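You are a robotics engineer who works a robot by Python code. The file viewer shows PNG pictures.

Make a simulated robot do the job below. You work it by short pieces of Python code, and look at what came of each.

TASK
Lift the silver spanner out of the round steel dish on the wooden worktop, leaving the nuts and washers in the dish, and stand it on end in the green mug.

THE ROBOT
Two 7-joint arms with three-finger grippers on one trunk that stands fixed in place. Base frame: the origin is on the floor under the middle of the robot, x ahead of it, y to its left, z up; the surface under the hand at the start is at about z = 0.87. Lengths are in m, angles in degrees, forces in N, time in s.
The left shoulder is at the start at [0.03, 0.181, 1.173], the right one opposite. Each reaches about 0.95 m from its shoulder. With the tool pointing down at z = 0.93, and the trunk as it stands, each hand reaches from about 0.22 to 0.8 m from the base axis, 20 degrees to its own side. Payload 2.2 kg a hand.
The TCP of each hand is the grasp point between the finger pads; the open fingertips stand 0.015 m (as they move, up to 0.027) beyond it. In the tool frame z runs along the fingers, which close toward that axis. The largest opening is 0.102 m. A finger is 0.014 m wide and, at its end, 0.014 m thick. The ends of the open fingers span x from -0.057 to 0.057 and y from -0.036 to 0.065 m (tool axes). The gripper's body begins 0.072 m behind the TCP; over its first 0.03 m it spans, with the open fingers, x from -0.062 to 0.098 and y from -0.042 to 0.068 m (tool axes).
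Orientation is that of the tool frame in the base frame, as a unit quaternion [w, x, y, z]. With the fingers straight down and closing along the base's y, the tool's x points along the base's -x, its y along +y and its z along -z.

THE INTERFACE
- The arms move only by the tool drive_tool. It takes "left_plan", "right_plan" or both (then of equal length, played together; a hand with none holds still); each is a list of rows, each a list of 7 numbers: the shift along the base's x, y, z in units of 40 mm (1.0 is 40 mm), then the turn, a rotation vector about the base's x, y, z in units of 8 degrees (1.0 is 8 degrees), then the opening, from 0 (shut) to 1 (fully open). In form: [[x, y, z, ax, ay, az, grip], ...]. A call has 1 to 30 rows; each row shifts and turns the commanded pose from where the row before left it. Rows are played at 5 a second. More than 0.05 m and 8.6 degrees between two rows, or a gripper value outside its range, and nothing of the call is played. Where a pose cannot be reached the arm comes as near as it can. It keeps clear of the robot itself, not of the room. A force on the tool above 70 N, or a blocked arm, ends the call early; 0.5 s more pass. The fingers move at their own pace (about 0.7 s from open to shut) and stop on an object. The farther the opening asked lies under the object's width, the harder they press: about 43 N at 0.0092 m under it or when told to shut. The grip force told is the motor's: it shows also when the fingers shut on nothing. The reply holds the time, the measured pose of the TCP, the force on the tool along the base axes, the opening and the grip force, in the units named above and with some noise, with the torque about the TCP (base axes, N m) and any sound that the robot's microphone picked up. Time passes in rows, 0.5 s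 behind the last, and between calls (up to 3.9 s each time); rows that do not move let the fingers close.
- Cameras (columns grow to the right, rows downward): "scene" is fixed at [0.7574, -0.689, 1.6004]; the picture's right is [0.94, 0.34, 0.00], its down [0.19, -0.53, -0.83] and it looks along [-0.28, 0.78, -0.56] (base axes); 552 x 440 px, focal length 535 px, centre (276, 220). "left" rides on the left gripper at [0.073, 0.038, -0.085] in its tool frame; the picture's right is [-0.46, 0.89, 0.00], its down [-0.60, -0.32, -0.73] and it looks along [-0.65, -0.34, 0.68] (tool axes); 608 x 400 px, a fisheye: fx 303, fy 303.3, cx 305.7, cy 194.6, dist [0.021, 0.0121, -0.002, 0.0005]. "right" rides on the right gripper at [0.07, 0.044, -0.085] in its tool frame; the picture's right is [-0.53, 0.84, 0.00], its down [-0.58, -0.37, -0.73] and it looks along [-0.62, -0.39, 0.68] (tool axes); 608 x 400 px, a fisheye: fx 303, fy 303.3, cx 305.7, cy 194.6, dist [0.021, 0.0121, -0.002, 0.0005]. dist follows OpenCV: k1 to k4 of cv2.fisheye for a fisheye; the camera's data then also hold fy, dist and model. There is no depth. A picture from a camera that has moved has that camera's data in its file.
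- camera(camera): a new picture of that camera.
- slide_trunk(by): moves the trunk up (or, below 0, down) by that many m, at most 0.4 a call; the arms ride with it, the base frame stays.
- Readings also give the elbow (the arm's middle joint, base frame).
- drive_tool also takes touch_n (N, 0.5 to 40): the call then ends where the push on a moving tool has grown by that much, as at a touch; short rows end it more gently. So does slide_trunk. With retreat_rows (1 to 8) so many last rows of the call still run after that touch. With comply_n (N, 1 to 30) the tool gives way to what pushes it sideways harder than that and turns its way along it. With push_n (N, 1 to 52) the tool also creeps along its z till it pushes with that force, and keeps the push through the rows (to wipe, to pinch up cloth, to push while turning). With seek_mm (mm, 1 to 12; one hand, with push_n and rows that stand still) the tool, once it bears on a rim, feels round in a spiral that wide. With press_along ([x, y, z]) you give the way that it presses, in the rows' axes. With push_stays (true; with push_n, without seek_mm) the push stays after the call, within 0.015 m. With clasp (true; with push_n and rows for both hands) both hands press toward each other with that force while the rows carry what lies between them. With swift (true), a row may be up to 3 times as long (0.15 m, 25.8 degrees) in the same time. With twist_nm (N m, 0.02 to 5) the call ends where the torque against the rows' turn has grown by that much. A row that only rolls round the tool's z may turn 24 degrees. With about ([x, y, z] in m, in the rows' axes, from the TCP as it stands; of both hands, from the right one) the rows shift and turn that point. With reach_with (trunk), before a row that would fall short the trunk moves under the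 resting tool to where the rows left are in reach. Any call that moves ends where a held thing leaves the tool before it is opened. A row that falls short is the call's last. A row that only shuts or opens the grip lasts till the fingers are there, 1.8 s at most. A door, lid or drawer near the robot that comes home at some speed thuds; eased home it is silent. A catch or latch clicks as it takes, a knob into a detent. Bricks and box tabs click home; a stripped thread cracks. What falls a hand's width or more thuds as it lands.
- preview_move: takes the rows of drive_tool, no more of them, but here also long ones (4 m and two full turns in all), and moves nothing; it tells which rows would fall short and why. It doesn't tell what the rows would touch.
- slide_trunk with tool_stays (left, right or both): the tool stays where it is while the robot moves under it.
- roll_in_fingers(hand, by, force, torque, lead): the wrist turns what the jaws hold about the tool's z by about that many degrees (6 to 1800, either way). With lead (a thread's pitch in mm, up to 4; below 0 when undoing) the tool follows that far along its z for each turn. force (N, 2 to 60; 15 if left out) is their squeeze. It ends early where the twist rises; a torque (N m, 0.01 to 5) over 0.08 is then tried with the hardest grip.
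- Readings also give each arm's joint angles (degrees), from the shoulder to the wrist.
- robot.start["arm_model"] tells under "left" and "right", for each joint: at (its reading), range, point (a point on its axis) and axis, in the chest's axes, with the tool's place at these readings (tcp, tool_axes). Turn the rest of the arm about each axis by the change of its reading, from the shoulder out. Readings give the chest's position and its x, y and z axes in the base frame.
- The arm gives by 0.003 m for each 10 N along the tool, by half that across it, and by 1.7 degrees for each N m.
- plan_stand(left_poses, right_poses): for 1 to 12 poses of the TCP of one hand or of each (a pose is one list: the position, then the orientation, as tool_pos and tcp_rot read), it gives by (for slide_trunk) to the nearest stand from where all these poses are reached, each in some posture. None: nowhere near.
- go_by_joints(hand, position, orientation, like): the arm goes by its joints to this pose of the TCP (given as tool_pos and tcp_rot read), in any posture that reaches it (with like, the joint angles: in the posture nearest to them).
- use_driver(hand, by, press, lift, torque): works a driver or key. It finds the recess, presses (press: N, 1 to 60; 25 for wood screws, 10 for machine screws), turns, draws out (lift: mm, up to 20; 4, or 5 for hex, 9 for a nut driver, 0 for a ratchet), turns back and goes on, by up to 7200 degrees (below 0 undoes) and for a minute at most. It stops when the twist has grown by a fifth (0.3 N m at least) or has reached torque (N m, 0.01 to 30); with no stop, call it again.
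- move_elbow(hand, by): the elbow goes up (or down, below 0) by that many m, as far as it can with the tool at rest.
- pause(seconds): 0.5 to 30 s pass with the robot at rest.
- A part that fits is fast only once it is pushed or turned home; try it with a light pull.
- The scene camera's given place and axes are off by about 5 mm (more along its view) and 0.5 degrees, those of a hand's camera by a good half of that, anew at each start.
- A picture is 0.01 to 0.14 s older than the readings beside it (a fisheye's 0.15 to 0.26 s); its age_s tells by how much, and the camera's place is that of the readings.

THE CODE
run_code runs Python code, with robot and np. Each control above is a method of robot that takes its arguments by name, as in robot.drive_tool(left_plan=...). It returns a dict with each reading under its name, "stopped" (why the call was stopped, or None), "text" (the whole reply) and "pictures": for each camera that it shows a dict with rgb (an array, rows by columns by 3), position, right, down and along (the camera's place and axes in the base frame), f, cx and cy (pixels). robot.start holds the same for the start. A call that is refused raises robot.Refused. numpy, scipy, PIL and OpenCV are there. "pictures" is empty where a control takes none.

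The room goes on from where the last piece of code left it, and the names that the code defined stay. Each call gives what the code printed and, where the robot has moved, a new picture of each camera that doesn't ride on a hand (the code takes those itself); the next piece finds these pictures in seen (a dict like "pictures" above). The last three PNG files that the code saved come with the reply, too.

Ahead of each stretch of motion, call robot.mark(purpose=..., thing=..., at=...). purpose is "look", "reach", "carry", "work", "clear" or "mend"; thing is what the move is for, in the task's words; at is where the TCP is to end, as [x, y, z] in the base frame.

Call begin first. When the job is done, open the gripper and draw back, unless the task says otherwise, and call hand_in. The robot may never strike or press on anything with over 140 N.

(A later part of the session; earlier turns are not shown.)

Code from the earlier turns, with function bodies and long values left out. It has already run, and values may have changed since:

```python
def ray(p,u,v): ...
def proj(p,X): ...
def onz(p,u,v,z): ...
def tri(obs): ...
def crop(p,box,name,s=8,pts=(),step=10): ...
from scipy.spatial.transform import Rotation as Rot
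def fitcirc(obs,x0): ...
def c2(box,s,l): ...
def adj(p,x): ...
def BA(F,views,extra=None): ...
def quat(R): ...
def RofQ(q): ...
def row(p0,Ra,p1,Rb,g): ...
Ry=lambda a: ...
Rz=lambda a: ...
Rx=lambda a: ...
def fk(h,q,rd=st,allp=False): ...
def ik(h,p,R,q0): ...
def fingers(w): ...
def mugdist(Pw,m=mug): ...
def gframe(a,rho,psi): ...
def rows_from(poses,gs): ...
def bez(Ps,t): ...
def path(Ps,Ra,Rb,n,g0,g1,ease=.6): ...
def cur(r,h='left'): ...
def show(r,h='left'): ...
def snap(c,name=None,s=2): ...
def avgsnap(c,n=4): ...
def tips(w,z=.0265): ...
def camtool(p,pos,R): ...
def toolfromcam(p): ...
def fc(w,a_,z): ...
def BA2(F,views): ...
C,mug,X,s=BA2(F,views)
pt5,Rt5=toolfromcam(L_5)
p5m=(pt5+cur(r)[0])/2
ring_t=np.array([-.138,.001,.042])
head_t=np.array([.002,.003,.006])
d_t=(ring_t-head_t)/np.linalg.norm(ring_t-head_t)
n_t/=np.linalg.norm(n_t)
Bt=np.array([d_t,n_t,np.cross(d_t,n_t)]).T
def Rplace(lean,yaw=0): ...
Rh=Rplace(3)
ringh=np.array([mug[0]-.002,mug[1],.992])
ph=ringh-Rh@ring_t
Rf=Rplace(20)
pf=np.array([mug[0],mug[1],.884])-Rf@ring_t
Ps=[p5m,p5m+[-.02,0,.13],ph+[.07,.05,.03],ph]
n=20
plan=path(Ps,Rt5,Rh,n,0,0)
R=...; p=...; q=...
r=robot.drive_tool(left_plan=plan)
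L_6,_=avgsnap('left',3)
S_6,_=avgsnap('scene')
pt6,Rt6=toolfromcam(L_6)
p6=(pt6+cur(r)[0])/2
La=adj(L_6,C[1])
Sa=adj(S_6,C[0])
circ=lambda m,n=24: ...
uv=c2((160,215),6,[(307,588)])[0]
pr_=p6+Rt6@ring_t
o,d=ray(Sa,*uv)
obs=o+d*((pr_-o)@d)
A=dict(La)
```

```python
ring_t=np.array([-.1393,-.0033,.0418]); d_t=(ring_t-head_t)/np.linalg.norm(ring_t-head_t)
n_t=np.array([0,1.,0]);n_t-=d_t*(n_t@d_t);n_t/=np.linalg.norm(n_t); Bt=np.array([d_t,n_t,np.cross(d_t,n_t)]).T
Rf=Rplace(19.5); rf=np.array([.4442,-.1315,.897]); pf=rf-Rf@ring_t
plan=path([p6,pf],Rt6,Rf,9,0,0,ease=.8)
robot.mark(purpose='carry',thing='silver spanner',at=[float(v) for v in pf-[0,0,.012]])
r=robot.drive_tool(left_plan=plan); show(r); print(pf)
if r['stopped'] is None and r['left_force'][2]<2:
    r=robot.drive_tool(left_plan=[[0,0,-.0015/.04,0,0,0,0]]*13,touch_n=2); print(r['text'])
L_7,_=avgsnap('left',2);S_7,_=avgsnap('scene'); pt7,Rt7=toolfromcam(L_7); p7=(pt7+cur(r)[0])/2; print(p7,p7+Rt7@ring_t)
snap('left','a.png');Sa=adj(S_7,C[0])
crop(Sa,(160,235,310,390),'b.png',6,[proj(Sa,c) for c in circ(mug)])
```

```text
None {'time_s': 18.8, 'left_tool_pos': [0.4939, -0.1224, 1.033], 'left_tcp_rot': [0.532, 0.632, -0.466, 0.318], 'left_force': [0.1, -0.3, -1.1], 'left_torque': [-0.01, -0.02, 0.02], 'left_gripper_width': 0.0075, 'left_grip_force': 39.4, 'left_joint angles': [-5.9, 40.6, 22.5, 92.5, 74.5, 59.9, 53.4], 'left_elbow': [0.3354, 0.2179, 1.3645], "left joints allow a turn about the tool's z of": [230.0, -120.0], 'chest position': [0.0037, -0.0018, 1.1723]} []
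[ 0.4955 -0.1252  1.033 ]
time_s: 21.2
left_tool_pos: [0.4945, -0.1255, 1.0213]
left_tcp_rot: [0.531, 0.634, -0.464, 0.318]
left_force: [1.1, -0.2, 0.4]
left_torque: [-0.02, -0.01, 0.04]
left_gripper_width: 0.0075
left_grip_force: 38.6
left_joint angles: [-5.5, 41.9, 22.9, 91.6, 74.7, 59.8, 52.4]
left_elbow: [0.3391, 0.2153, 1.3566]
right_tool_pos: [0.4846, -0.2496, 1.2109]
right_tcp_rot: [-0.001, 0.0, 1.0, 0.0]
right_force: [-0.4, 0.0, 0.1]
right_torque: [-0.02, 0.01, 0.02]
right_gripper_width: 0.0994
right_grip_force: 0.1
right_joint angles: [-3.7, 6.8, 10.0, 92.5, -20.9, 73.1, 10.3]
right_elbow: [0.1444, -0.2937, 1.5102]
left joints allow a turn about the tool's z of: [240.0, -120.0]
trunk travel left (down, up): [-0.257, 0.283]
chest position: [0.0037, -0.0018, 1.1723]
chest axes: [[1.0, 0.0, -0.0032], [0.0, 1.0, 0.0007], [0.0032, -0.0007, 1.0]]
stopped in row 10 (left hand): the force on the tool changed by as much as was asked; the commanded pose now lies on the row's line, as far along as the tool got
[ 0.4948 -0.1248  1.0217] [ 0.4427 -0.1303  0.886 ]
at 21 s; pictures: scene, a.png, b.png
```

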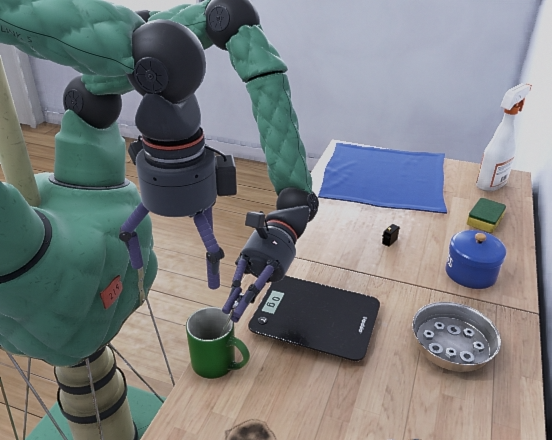

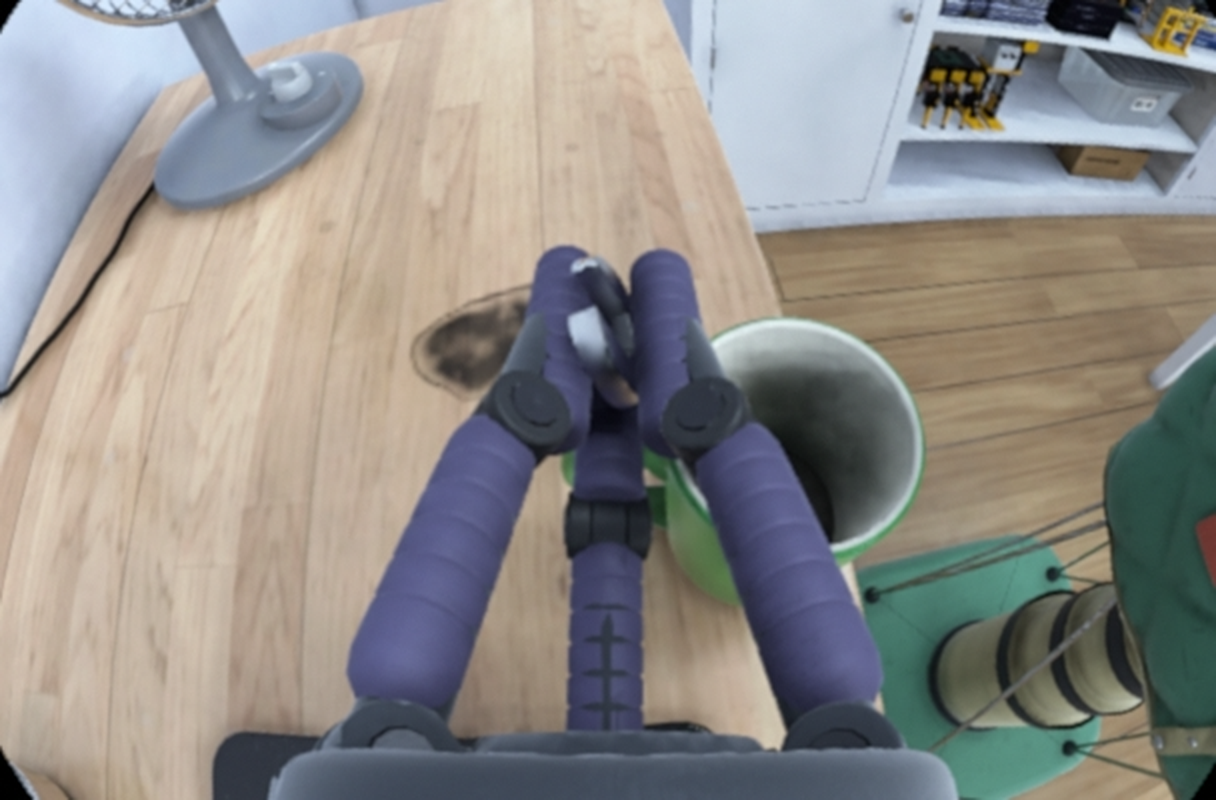

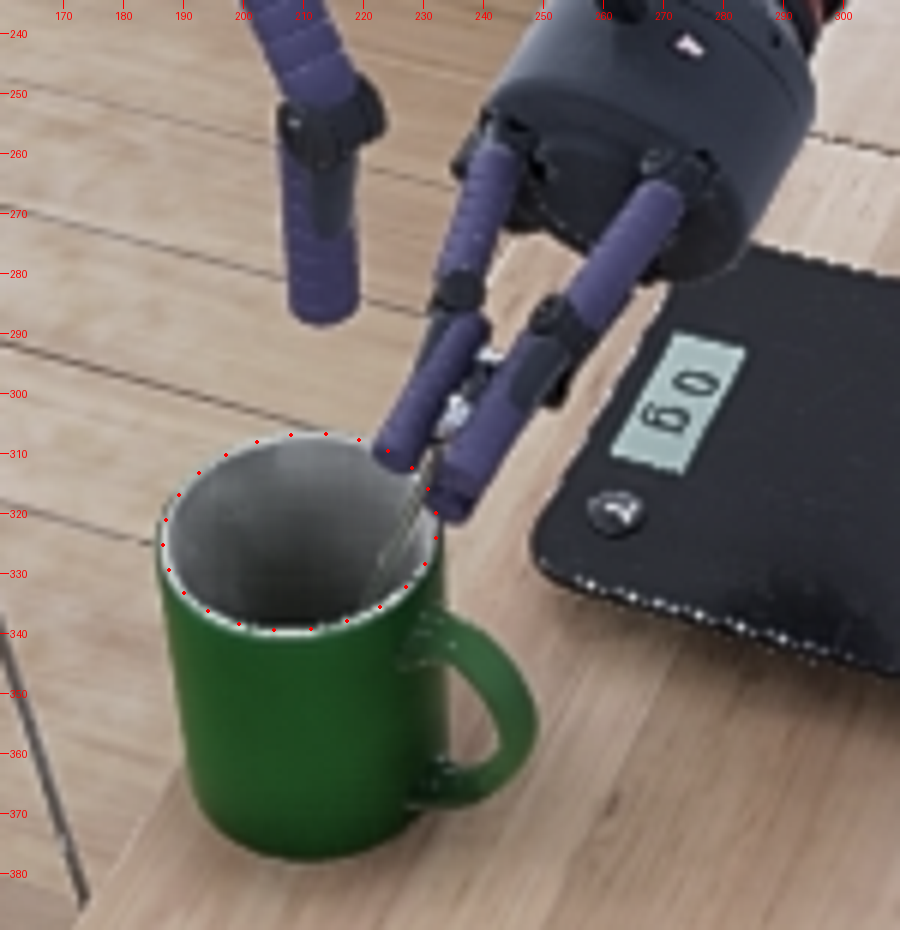

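```python
sh=-.007*Rt7[:,1]
robot.mark(purpose='clear',thing='silver spanner',at=[float(v) for v in p7+sh])
plan=[[0,0,0,0,0,0,.13],[0,0,0,0,0,0,.19]]+[[*(sh/4/.04),0,0,0,g] for g in (.26,.33,.40,.45)]
r=robot.drive_tool(left_plan=plan); show(r)
L_8,_=avgsnap('left',2);S_8,_=avgsnap('scene'); pt8,Rt8=toolfromcam(L_8)
snap('left','a.png');Sa=adj(S_8,C[0])
crop(Sa,(160,235,310,390),'b.png',6,[proj(Sa,c) for c in circ(mug)])
```

```text
None {'time_s': 22.9, 'left_tool_pos': [0.5006, -0.1244, 1.0199], 'left_tcp_rot': [0.531, 0.634, -0.464, 0.318], 'left_force': [-1.1, -0.3, -1.3], 'left_torque': [-0.03, 0.02, 0.02], 'left_gripper_width': 0.0432, 'left_grip_force': 0.0, 'left_joint angles': [-5.4, 43.0, 22.5, 90.3, 74.1, 60.2, 53.2], 'left_elbow': [0.3417, 0.2141, 1.3522], "left joints allow a turn about the tool's z of": [240.0, -120.0], 'chest position': [0.0038, -0.0018, 1.1723]} []
at 23 s; pictures: scene, a.png, b.png
```

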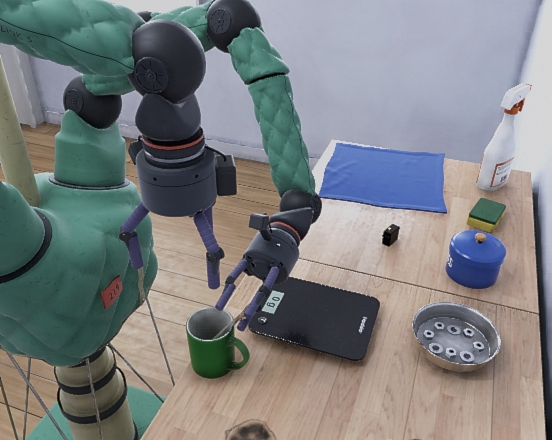

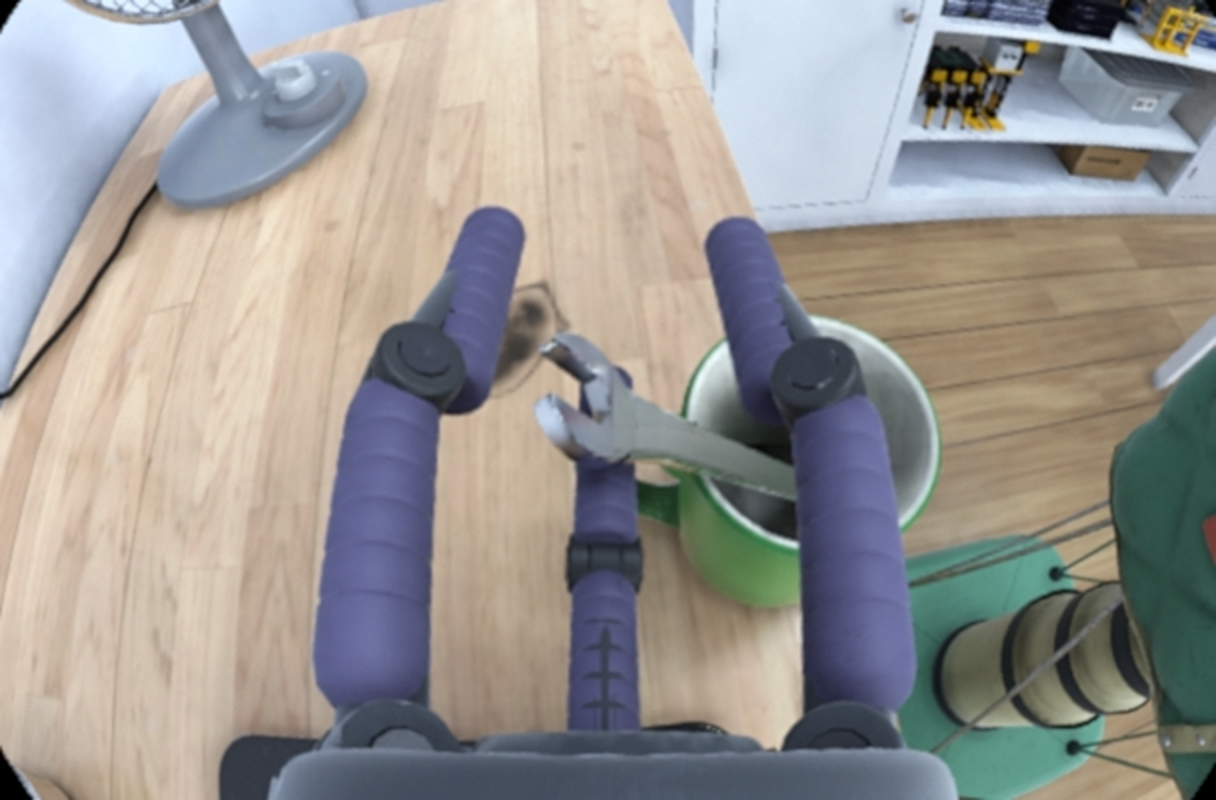

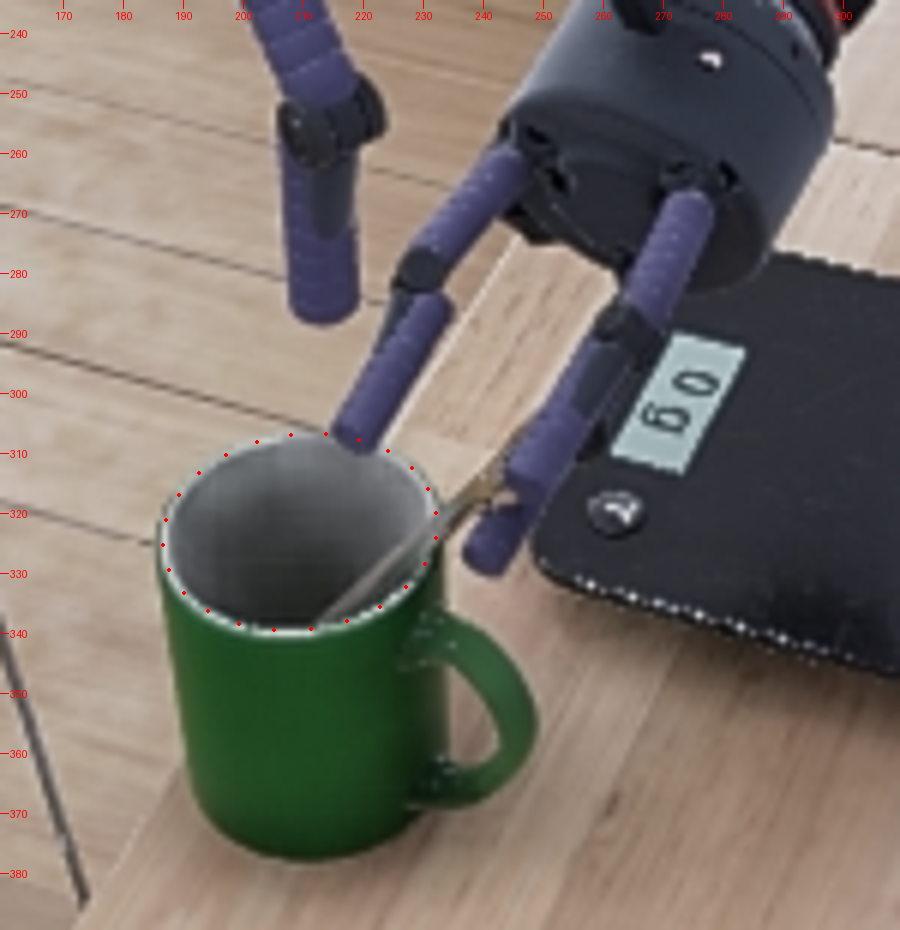

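```python
La=adj(L_8,C[1])
def plane(p,a_,b_):
    o,d1=ray(p,*a_);_,d2=ray(p,*b_);n=np.cross(d1,d2);return o,n/np.linalg.norm(n)
sl=c2((160,235),6,[(335,617),(455,512)])
o,n=plane(Sa,*sl)
Q={}
for k,uv in dict(shaft=(395,240),neck=(330,217),throat=(300,205),tipmid=(273,188)).items():
    o2,d2=ray(La,*uv); Q[k]=o2+d2*((o-o2)@n)/(d2@n); print(k,Q[k],Rt8.T@(Q[k]-pt8))
ax=Q['neck']-Q['shaft'];ax/=np.linalg.norm(ax);print(ax,np.degrees(np.arccos(ax[2])))
for z in (.9644,.885): print(Q['neck']+ax*(z-Q['neck'][2])/ax[2])
for a_ in (90,-30,210):
    f=pt8+Rt8@fc(.0432,a_,0); nn=np.cross(ax,Rt8[:,2]);nn/=np.linalg.norm(nn); print(a_,f,(f-Q['neck'])@nn,nn)
crop(La,(240,140,480,310),'a.png',5)
```

```text
shaft [ 0.443  -0.1324  0.9199] [-0.1103  0.0151  0.0363]
neck [ 0.4912 -0.1272  0.9853] [-0.0353 -0.0047  0.0116]
throat [ 0.5047 -0.1262  1.0039] [-0.014  -0.0101  0.0051]
tipmid [ 0.5143 -0.128   1.0181] [ 0.0027 -0.0136  0.0026]
[0.592  0.064  0.8034] 36.546773654356166
[ 0.4758 -0.1288  0.9644]
[ 0.4173 -0.1351  0.885 ]
90 [ 0.4745 -0.1249  1.0323] -0.04114735021140631 [ 0.8008  0.0657 -0.5954]
-30 [ 0.5233 -0.131   1.0382] -0.00595525523991421 [ 0.8008  0.0657 -0.5954]
210 [ 0.5051 -0.1186  0.9938] 0.0066405395274734755 [ 0.8008  0.0657 -0.5954]
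at 23 s; pictures: a.png
```

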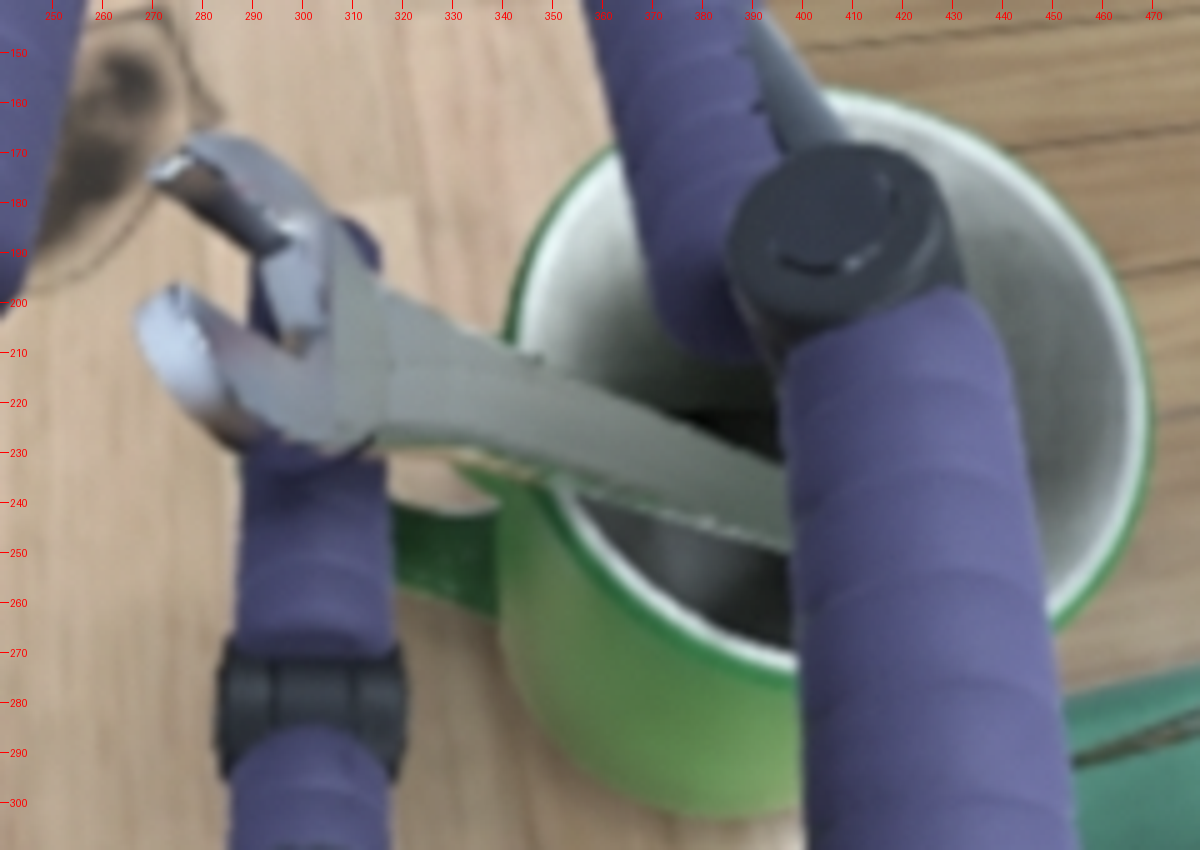

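```python
p8=pt8; zb=-Rt8[:,2]
w=[p8,p8+[.003,0,-.0005],p8+[.007,0,-.001],p8+[.010,0,-.0015]+.003*zb,p8+[.011,0,-.0015]+.012*zb,p8+[.011,0,-.0015]+.026*zb,p8+[.011,0,-.0015]+.044*zb,
   p8+[.011,0,.002]+.066*zb,p8+[.011,0,.012]+.09*zb,p8+[.011,0,.03]+.112*zb,p8+[.011,0,.05]+.13*zb,p8+[.011,0,.066]+.141*zb,p8+[.011,0,.074]+.146*zb]
plan=rows_from([(x,Rt8) for x in w],[.45]*7+[.6,.8,1,1,1])
print(robot.preview_move(left_plan=plan)['text'])
robot.mark(purpose='clear',thing='silver spanner',at=[float(v) for v in w[-1]])
r=robot.drive_tool(left_plan=plan); print(r['text'])
L_9,_=avgsnap('left',2);S_9,_=avgsnap('scene')
snap('left','a.png');Sa=adj(S_9,C[0])
crop(Sa,(160,270,290,390),'b.png',7,[proj(Sa,c) for c in circ(mug)])
crop(Sa,(385,285,515,385),'c.png',7)
```

```text
every row is in reach
time_s: 26.0
left_tool_pos: [0.5246, 0.0162, 1.1292]
left_tcp_rot: [0.531, 0.634, -0.464, 0.317]
left_force: [-0.7, 0.2, 0.6]
left_torque: [0.0, -0.01, -0.04]
left_gripper_width: 0.1
left_grip_force: 0.0
left_joint angles: [5.4, 30.9, 15.0, 92.4, 58.8, 72.6, 68.1]
left_elbow: [0.2837, 0.2937, 1.4103]
right_tool_pos: [0.4841, -0.2474, 1.2106]
right_tcp_rot: [-0.001, 0.0, 1.0, -0.001]
right_force: [-0.7, -0.4, 0.1]
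right_torque: [0.03, -0.02, 0.0]
right_gripper_width: 0.0994
right_grip_force: 0.0
right_joint angles: [-3.7, 6.8, 10.0, 92.5, -20.9, 73.1, 10.3]
right_elbow: [0.1419, -0.2956, 1.5117]
left joints allow a turn about the tool's z of: [240.0, -100.0]
trunk travel left (down, up): [-0.257, 0.283]
chest position: [0.0036, -0.0012, 1.1723]
chest axes: [[1.0, 0.0, -0.0031], [0.0, 1.0, 0.0002], [0.0031, -0.0002, 1.0]]
at 26 s; pictures: scene, a.png, b.png, c.png
```

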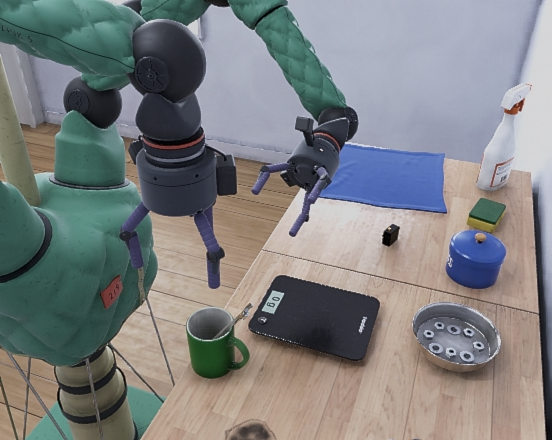

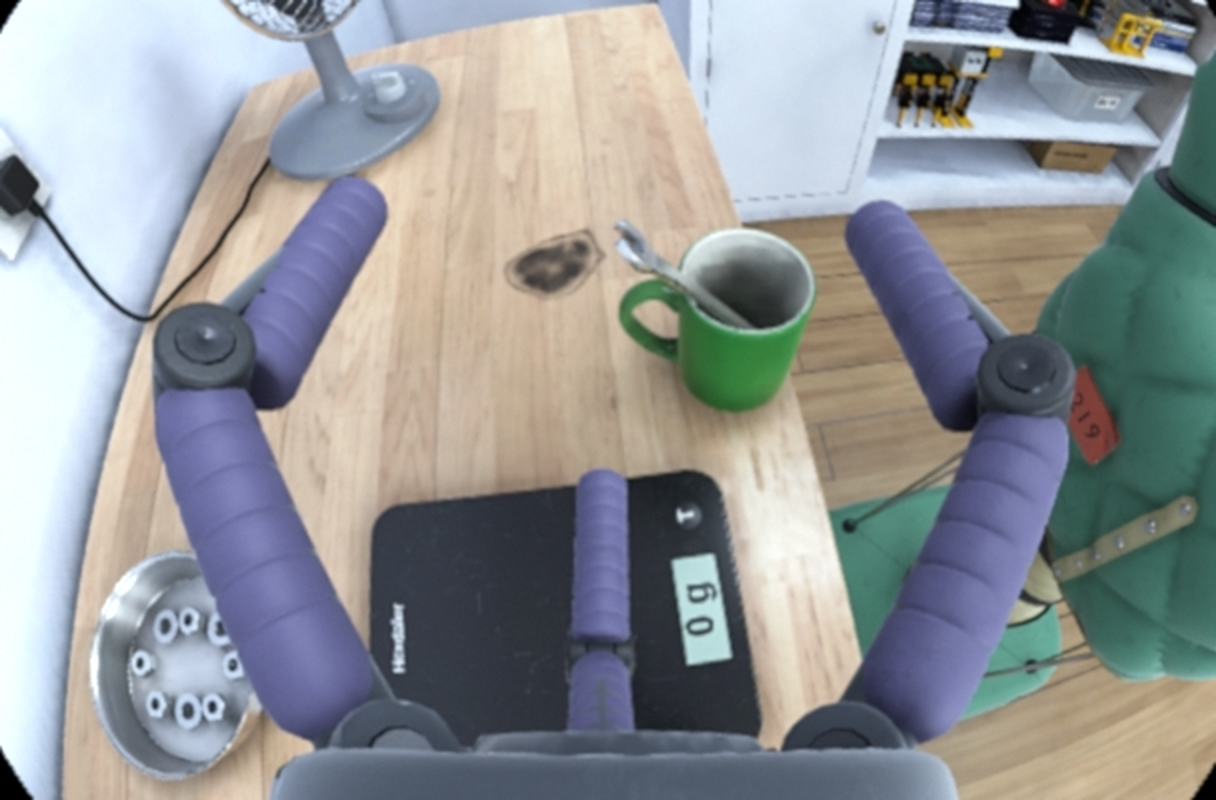

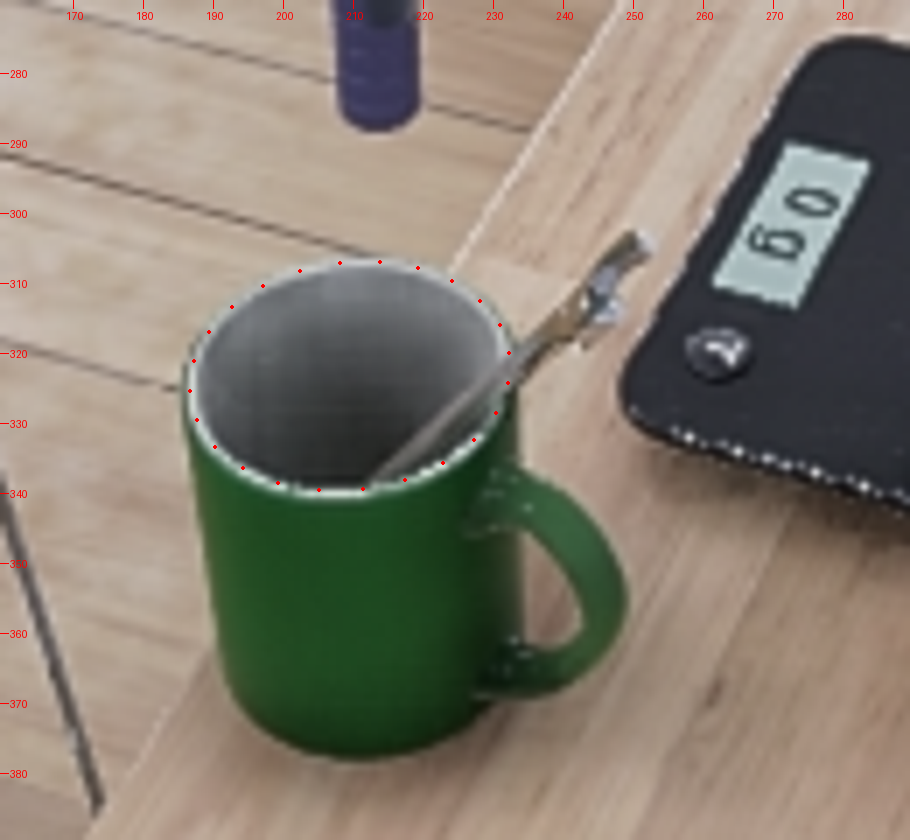

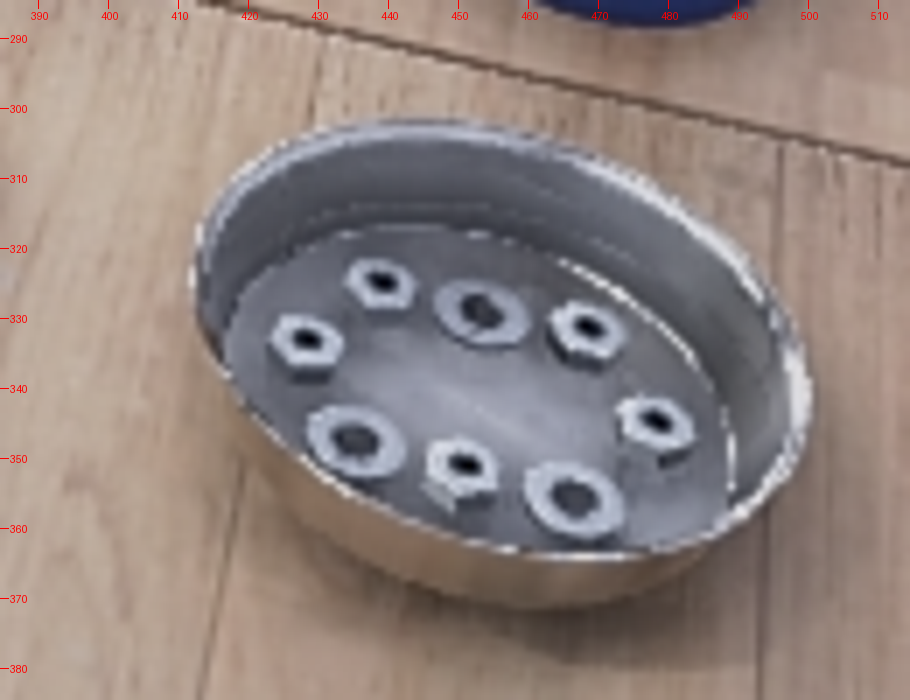

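Request:
hand_in()

```text
Handed in.
```

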